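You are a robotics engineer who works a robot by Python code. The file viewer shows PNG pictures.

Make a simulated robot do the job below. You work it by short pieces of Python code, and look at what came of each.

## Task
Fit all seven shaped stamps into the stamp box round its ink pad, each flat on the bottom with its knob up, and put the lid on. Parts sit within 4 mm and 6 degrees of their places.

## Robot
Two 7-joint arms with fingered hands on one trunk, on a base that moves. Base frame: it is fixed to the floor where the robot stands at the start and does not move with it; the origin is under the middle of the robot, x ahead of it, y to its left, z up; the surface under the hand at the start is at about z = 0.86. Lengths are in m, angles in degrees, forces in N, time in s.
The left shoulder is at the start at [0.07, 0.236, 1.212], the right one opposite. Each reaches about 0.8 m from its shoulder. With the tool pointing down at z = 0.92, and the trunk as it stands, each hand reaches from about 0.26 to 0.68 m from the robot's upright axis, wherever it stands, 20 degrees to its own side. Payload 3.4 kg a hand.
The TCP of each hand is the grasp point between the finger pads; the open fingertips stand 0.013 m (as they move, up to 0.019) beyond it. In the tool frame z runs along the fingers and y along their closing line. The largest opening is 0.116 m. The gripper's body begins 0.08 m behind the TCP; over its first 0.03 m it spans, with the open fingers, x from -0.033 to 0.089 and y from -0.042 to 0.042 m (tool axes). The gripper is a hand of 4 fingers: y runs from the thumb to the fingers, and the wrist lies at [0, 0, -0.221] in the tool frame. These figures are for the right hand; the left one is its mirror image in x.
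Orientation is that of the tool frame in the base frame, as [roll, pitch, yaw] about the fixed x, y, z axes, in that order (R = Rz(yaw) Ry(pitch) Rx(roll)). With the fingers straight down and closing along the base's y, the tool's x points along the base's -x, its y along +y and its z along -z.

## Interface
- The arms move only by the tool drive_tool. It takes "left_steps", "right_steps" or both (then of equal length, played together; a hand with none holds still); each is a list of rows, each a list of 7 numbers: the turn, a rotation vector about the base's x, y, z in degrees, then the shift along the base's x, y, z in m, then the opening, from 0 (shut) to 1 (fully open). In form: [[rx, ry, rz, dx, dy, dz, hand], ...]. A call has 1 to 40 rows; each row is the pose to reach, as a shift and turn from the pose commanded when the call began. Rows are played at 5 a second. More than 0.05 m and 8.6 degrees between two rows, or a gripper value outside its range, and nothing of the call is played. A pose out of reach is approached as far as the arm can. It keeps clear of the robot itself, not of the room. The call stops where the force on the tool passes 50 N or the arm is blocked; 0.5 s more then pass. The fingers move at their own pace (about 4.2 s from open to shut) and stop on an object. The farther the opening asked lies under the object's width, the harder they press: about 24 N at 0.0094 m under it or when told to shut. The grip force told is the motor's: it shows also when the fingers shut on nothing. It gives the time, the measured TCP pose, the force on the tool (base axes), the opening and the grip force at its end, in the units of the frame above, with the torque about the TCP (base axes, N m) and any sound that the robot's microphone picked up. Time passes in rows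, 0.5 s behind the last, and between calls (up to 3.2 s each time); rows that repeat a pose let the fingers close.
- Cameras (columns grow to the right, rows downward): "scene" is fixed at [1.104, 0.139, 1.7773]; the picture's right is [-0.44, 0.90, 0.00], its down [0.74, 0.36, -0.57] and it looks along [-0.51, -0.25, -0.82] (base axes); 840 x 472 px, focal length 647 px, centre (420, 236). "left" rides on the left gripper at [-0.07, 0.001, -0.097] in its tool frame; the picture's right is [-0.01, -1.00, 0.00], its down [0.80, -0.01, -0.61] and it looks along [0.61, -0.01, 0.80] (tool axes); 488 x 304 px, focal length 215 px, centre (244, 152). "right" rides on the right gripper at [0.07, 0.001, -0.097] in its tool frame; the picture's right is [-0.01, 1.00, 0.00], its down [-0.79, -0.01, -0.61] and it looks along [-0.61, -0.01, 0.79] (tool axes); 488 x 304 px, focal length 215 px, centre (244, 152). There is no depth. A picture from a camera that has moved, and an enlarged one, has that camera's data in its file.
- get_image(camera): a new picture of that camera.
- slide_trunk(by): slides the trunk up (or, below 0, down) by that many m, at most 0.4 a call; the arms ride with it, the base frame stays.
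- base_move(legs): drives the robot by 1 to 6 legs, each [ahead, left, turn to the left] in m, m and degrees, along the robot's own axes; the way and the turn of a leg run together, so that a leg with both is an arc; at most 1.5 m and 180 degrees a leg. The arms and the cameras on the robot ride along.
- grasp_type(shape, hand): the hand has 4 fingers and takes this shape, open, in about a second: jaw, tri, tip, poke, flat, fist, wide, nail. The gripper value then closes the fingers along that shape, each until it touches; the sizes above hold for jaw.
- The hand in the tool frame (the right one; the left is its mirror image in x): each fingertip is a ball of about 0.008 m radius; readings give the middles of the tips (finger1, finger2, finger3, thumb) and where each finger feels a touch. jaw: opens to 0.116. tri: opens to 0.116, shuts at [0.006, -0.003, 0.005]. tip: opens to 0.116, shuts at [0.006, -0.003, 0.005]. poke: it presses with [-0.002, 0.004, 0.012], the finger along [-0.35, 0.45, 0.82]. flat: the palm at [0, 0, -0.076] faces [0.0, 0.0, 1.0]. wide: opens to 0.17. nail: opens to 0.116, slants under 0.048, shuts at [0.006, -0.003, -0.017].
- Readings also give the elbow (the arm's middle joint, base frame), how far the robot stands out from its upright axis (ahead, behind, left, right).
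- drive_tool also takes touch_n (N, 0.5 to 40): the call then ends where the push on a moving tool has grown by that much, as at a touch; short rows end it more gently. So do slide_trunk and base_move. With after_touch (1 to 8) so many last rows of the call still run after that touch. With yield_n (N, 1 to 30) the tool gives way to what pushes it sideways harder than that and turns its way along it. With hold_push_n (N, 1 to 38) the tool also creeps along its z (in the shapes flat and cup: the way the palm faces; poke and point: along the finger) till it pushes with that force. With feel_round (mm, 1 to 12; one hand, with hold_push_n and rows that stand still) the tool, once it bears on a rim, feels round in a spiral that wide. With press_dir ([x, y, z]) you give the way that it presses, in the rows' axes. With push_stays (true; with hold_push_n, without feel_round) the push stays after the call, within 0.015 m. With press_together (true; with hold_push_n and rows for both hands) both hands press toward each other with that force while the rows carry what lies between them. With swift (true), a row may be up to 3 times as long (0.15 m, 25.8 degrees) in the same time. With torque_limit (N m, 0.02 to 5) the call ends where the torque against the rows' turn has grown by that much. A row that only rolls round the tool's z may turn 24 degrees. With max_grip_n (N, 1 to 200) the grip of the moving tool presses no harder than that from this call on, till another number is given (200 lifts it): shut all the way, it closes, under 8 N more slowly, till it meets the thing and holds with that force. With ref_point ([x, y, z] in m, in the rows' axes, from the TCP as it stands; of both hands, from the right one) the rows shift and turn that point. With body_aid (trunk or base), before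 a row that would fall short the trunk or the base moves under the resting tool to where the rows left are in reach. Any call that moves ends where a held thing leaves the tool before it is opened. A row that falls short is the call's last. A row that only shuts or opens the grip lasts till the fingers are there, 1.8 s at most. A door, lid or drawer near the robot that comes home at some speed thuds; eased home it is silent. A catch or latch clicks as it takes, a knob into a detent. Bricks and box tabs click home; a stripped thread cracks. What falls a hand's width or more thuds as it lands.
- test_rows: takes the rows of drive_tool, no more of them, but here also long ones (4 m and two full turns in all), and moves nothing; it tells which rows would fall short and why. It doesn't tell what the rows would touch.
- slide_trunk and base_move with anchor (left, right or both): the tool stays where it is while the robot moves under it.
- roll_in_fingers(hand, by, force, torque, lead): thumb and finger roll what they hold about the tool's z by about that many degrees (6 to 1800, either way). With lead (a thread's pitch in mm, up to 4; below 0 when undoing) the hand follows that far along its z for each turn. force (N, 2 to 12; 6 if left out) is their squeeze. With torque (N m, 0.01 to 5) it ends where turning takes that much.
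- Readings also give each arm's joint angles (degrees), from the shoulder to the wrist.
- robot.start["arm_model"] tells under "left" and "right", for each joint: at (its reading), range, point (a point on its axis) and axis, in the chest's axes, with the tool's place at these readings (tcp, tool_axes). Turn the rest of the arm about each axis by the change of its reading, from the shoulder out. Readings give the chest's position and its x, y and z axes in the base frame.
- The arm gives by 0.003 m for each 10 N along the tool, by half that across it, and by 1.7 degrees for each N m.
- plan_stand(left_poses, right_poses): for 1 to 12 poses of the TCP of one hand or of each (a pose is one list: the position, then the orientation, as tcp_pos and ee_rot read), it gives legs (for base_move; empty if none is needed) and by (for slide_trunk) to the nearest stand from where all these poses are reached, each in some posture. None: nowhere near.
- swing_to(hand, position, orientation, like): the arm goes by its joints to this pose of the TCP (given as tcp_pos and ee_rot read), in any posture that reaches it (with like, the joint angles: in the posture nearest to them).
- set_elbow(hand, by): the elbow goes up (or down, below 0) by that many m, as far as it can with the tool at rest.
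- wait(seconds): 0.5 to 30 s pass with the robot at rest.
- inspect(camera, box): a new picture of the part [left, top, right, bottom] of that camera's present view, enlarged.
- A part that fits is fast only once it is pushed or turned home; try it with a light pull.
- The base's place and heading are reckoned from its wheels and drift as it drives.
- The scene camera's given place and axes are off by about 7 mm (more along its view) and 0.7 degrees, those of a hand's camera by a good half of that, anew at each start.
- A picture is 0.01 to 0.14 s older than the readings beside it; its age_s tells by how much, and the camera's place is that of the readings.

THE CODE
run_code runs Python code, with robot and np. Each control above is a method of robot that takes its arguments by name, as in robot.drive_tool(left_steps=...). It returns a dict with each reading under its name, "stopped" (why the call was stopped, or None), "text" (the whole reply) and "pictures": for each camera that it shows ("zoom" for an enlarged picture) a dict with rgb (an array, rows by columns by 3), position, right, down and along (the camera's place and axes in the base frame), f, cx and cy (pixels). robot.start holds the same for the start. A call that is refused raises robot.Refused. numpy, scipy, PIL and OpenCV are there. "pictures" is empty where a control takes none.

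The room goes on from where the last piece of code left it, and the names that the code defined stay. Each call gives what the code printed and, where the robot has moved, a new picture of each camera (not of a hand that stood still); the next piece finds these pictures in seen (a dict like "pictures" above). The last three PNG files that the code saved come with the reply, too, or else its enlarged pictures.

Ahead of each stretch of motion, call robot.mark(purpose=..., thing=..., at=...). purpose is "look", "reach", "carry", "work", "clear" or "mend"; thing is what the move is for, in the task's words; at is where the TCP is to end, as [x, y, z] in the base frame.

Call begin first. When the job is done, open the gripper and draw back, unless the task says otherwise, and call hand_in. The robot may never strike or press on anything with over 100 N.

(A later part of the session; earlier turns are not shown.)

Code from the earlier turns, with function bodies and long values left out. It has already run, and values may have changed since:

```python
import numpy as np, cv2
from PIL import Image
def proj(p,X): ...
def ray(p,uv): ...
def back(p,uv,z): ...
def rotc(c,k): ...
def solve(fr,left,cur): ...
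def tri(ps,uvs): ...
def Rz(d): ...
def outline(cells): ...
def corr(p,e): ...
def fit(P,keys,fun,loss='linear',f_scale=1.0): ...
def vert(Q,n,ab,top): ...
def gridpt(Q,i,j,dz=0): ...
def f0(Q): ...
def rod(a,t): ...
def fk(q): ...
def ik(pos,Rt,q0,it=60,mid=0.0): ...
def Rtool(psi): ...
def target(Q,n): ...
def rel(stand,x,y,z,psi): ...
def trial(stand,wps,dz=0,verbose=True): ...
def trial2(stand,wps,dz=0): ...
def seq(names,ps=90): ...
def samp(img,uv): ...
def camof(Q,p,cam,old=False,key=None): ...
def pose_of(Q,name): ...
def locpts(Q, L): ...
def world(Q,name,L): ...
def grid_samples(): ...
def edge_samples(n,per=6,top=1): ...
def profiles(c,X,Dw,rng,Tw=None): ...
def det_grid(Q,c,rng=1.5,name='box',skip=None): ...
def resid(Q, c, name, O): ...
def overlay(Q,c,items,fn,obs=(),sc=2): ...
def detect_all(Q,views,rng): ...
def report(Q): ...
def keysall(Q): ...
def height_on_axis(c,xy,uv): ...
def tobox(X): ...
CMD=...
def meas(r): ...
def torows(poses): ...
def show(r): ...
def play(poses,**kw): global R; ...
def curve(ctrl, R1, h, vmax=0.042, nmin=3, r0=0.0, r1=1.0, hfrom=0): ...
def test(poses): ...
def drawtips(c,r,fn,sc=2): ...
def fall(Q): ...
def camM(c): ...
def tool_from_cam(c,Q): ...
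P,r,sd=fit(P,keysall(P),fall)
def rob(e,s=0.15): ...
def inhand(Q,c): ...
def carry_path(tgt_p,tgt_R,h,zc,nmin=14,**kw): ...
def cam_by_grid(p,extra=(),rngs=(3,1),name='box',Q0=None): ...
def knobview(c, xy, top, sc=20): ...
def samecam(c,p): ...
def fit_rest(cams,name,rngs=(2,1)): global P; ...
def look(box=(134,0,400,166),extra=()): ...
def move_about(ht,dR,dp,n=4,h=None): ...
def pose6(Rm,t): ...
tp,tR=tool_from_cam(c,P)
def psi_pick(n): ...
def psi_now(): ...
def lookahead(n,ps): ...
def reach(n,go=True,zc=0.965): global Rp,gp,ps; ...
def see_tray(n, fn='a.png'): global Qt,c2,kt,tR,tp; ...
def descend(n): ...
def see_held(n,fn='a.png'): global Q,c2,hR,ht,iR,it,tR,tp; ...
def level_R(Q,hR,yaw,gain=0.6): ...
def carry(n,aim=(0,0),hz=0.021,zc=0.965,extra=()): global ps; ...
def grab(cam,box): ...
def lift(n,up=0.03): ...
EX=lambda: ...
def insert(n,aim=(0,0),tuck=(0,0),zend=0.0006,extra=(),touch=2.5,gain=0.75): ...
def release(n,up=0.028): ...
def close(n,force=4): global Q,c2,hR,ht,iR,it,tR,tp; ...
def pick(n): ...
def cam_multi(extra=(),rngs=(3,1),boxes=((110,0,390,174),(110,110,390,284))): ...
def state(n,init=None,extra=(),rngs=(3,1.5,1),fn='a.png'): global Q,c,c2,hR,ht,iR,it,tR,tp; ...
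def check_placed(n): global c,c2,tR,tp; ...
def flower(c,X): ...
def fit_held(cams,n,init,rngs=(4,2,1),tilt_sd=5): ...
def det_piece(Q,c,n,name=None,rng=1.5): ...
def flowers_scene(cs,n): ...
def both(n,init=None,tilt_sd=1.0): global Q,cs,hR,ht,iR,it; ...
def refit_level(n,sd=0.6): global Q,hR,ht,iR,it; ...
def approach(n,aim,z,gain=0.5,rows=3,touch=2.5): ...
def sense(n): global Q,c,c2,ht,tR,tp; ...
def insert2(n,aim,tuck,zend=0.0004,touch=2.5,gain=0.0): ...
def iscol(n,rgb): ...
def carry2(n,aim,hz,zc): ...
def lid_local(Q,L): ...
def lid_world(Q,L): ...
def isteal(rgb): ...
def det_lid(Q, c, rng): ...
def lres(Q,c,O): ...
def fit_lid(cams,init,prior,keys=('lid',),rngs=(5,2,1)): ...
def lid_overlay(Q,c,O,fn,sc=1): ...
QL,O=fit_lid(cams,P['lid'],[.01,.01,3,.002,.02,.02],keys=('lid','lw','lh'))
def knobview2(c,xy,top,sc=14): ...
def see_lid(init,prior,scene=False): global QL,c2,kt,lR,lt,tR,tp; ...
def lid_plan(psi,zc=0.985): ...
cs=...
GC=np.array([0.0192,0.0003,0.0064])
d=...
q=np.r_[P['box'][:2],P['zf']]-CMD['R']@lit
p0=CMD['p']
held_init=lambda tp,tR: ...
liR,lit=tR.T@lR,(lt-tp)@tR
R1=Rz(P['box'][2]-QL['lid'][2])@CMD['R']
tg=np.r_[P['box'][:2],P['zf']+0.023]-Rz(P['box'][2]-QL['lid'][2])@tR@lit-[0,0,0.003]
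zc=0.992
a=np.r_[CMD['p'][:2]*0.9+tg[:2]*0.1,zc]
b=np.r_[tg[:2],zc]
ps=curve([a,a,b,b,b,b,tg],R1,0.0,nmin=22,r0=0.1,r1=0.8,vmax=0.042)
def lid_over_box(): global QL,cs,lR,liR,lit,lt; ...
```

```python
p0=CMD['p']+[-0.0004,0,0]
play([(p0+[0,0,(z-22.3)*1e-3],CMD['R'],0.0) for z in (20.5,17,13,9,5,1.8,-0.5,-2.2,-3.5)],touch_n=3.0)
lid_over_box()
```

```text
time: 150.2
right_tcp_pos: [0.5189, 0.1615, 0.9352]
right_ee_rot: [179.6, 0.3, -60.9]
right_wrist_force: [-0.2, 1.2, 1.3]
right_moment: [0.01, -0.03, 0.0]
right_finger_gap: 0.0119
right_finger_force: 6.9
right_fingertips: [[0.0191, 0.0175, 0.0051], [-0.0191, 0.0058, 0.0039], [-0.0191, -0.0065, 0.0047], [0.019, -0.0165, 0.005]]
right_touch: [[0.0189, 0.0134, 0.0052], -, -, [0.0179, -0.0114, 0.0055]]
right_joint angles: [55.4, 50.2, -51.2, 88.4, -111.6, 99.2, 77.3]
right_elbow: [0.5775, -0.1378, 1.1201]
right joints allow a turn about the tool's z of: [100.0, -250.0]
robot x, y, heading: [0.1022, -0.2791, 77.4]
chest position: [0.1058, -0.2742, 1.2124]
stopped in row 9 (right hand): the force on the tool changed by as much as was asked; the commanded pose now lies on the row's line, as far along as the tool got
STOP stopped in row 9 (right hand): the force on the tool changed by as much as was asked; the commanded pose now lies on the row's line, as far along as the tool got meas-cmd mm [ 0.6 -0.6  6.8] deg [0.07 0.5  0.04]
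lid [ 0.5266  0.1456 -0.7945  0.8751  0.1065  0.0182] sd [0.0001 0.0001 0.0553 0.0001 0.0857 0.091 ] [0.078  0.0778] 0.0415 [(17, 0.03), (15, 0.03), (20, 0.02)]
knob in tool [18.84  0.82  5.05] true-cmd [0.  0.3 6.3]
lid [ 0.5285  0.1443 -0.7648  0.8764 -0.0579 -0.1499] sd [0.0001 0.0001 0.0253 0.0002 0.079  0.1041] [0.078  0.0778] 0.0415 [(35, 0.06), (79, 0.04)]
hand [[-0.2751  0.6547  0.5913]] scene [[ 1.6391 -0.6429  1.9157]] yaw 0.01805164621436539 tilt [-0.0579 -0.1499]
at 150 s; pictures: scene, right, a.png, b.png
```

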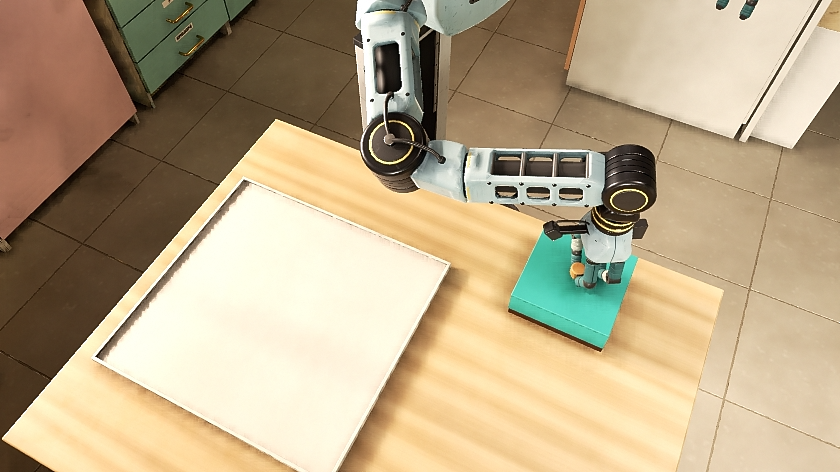

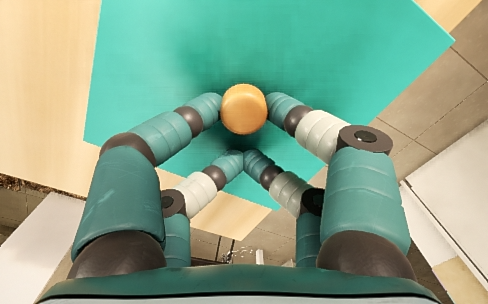

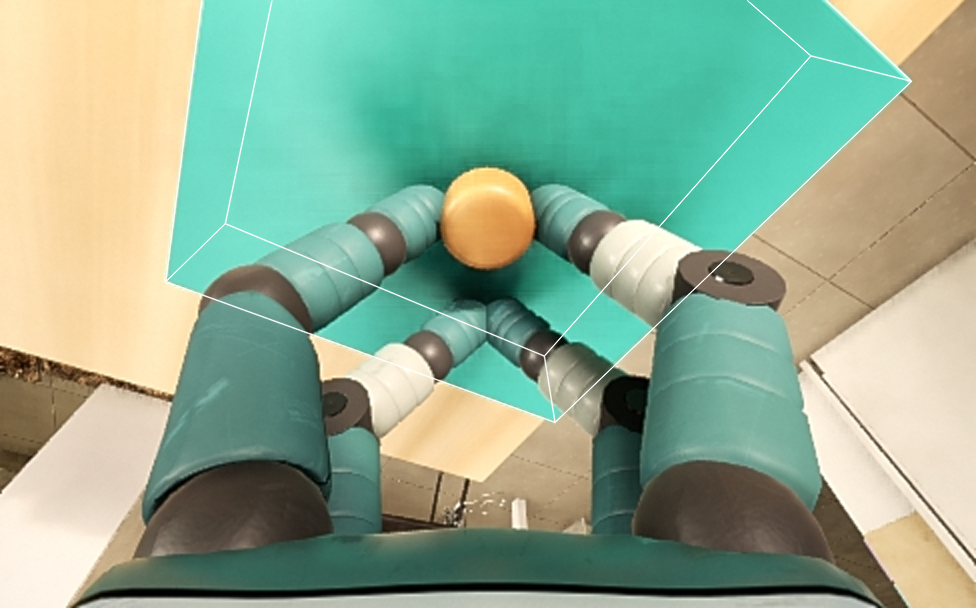

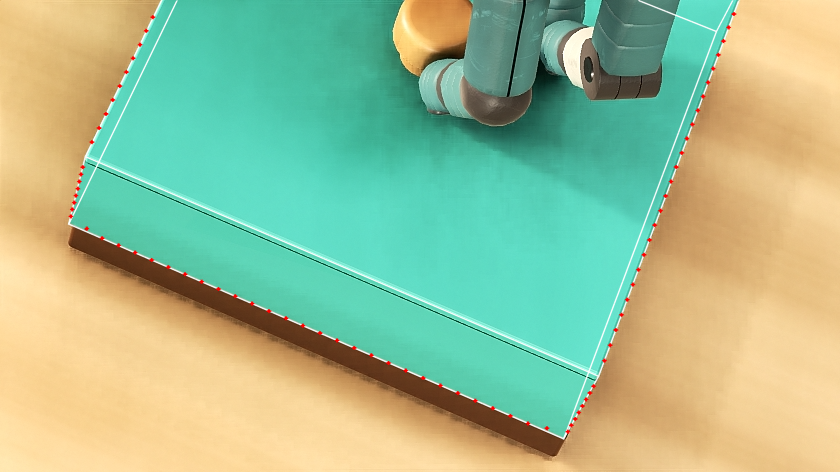

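```python
p=grab('left',[408,20,488,100]); Image.fromarray(p['rgb']).resize((976,608),Image.LANCZOS).save('a.png')
p=grab('scene',[495,285,620,358]); Image.fromarray(p['rgb']).save('b.png')
```

```text
at 150 s; pictures: a.png, b.png
```

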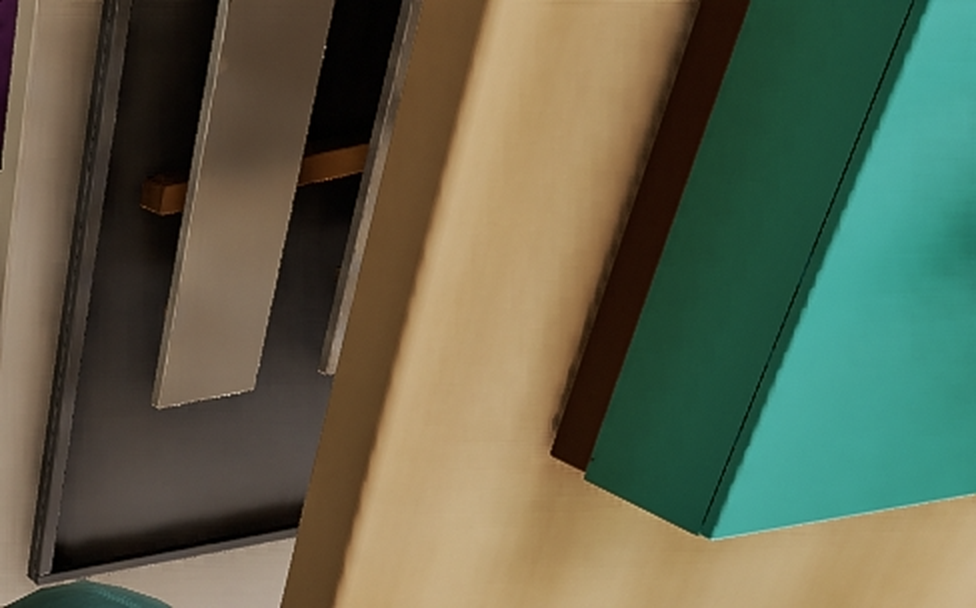

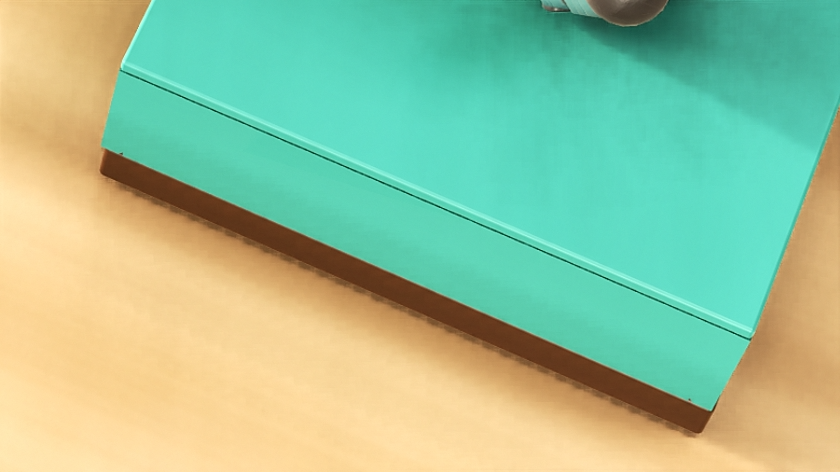

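```python
CMD['p']=np.r_[CMD['p'][:2],0.932]
p0=CMD['p'].copy(); end=np.array([0.49,0.03,1.07])
ps=[(p0,CMD['R'],0.35)]*3+curve([p0+[0,0,0.08],p0+[0,0,0.12],end],CMD['R'],1.0,nmin=12)
if test(ps):
    robot.mark(purpose='clear',thing='lid',at=end.tolist()); play(ps)
cams=[camof(P,grab('scene',b),'scene') for b in([495,205,655,295],[495,265,655,355])]
QL,O=fit_lid(cams,[*P['box'],P['zf'],0,0],[.003,.003,2,.001,2,2],rngs=(3,1.5,1))
print(tobox(QL['lid'][[0,1,3]]),QL['lid'][2]-P['box'][2],QL['lid'][4:])
Image.fromarray(grab('scene',[490,205,660,360])['rgb']).save('a.png')
```

```text
TEST 15 every row is in reach
time: 154.5
right_tcp_pos: [0.4905, 0.0316, 1.0734]
right_ee_rot: [179.7, 0.4, -60.8]
right_wrist_force: [-0.1, 0.1, -0.4]
right_moment: [-0.01, -0.01, -0.02]
right_finger_gap: 0.1155
right_finger_force: 0.0
right_fingertips: [[0.0188, 0.0658, 0.005], [-0.019, 0.0675, 0.0052], [-0.0187, -0.0659, 0.0055], [0.0191, -0.0662, 0.0051]]
right_joint angles: [74.8, 76.2, -57.0, 121.9, -83.2, 106.8, 93.9]
right_elbow: [0.6219, -0.2282, 1.2043]
right joints allow a turn about the tool's z of: [70.0, -260.0]
robot x, y, heading: [0.1022, -0.2792, 77.4]
chest position: [0.1071, -0.2731, 1.2113]
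STOP None meas-cmd mm [0.5 1.6 3.4] deg [0.2  0.46 0.14]
lid [ 0.5286  0.1443 -0.7692  0.8765 -0.0549 -0.2651] sd [0.0001 0.     0.0243 0.0002 0.0635 0.0578] [0.078  0.0778] 0.0415 [(69, 0.04), (79, 0.04)]
[[ 1.737  -0.6355  1.9419]] 0.013611337730890405 [-0.0549 -0.2651]
at 155 s; pictures: scene, right, a.png
```

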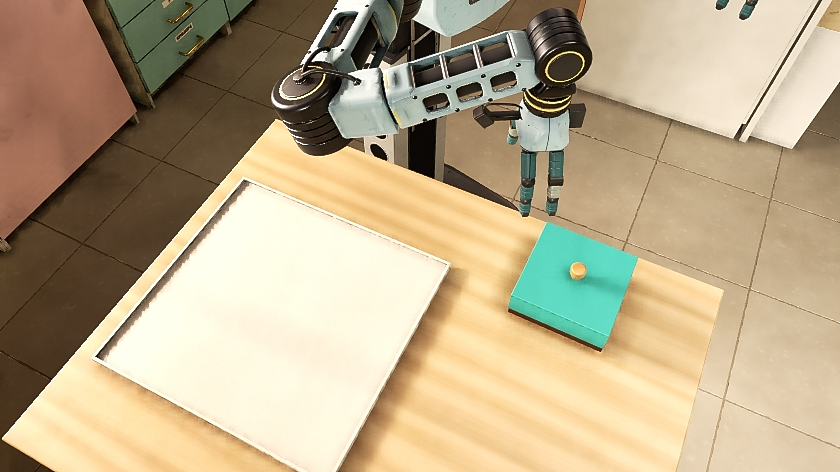

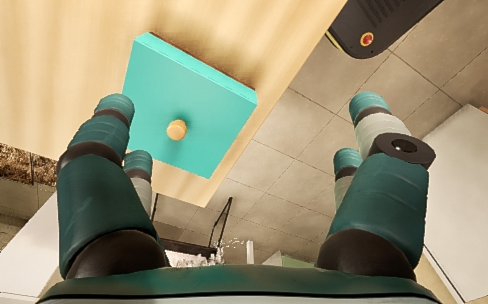

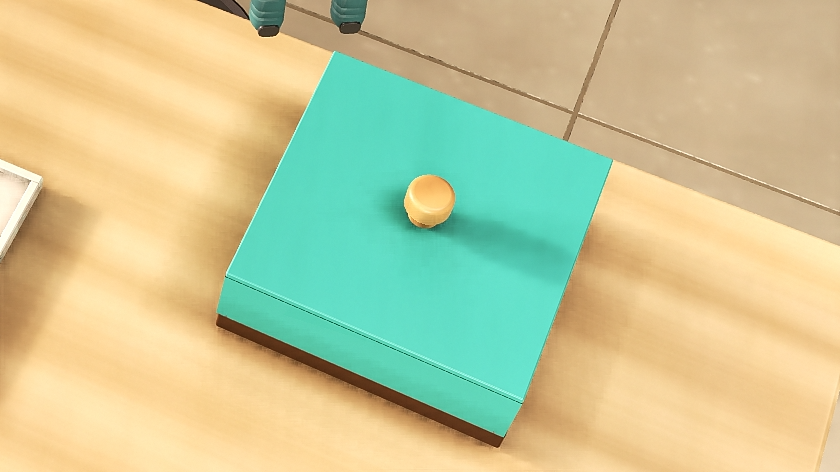

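```python
p=grab('right',[120,20,280,120]); Image.fromarray(p['rgb']).resize((976,608),Image.LANCZOS).save('a.png')
p=grab('left',[420,55,468,100]); Image.fromarray(p['rgb']).resize((976,608),Image.LANCZOS).save('b.png')
ch=camof(P,grab('right',[90,20,300,190]),'right')
QL,O=fit_lid(cams+[ch],[*P['box'],P['zf'],0,0],[.003,.003,2,.003,2,2],rngs=(3,1.5,1)); print(tobox(QL['lid'][[0,1,3]]),QL['lid'][2]-P['box'][2],QL['lid'][4:])
```

```text
lid [ 0.5269  0.1439 -0.7499  0.8738 -0.2717  0.1678] sd [0.     0.     0.024  0.     0.0448 0.0524] [0.078  0.0778] 0.0415 [(69, 0.09), (79, 0.09), (105, 0.26)]
[[-0.0188 -1.0498 -0.7024]] 0.03294563857390054 [-0.2717  0.1678]
at 155 s; pictures: a.png, b.png
```

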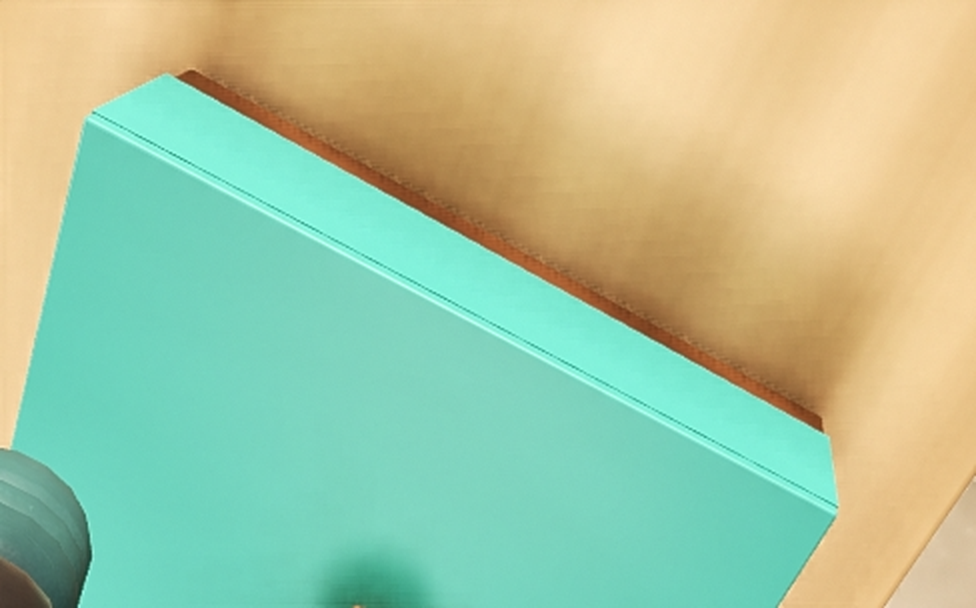

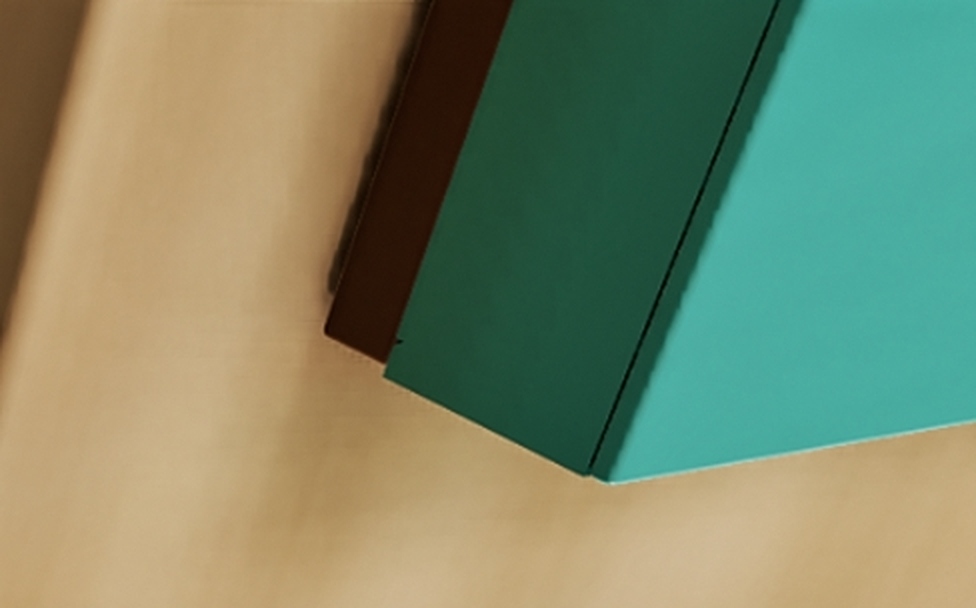

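Request:
hand_in()

```text
Handed in.
```

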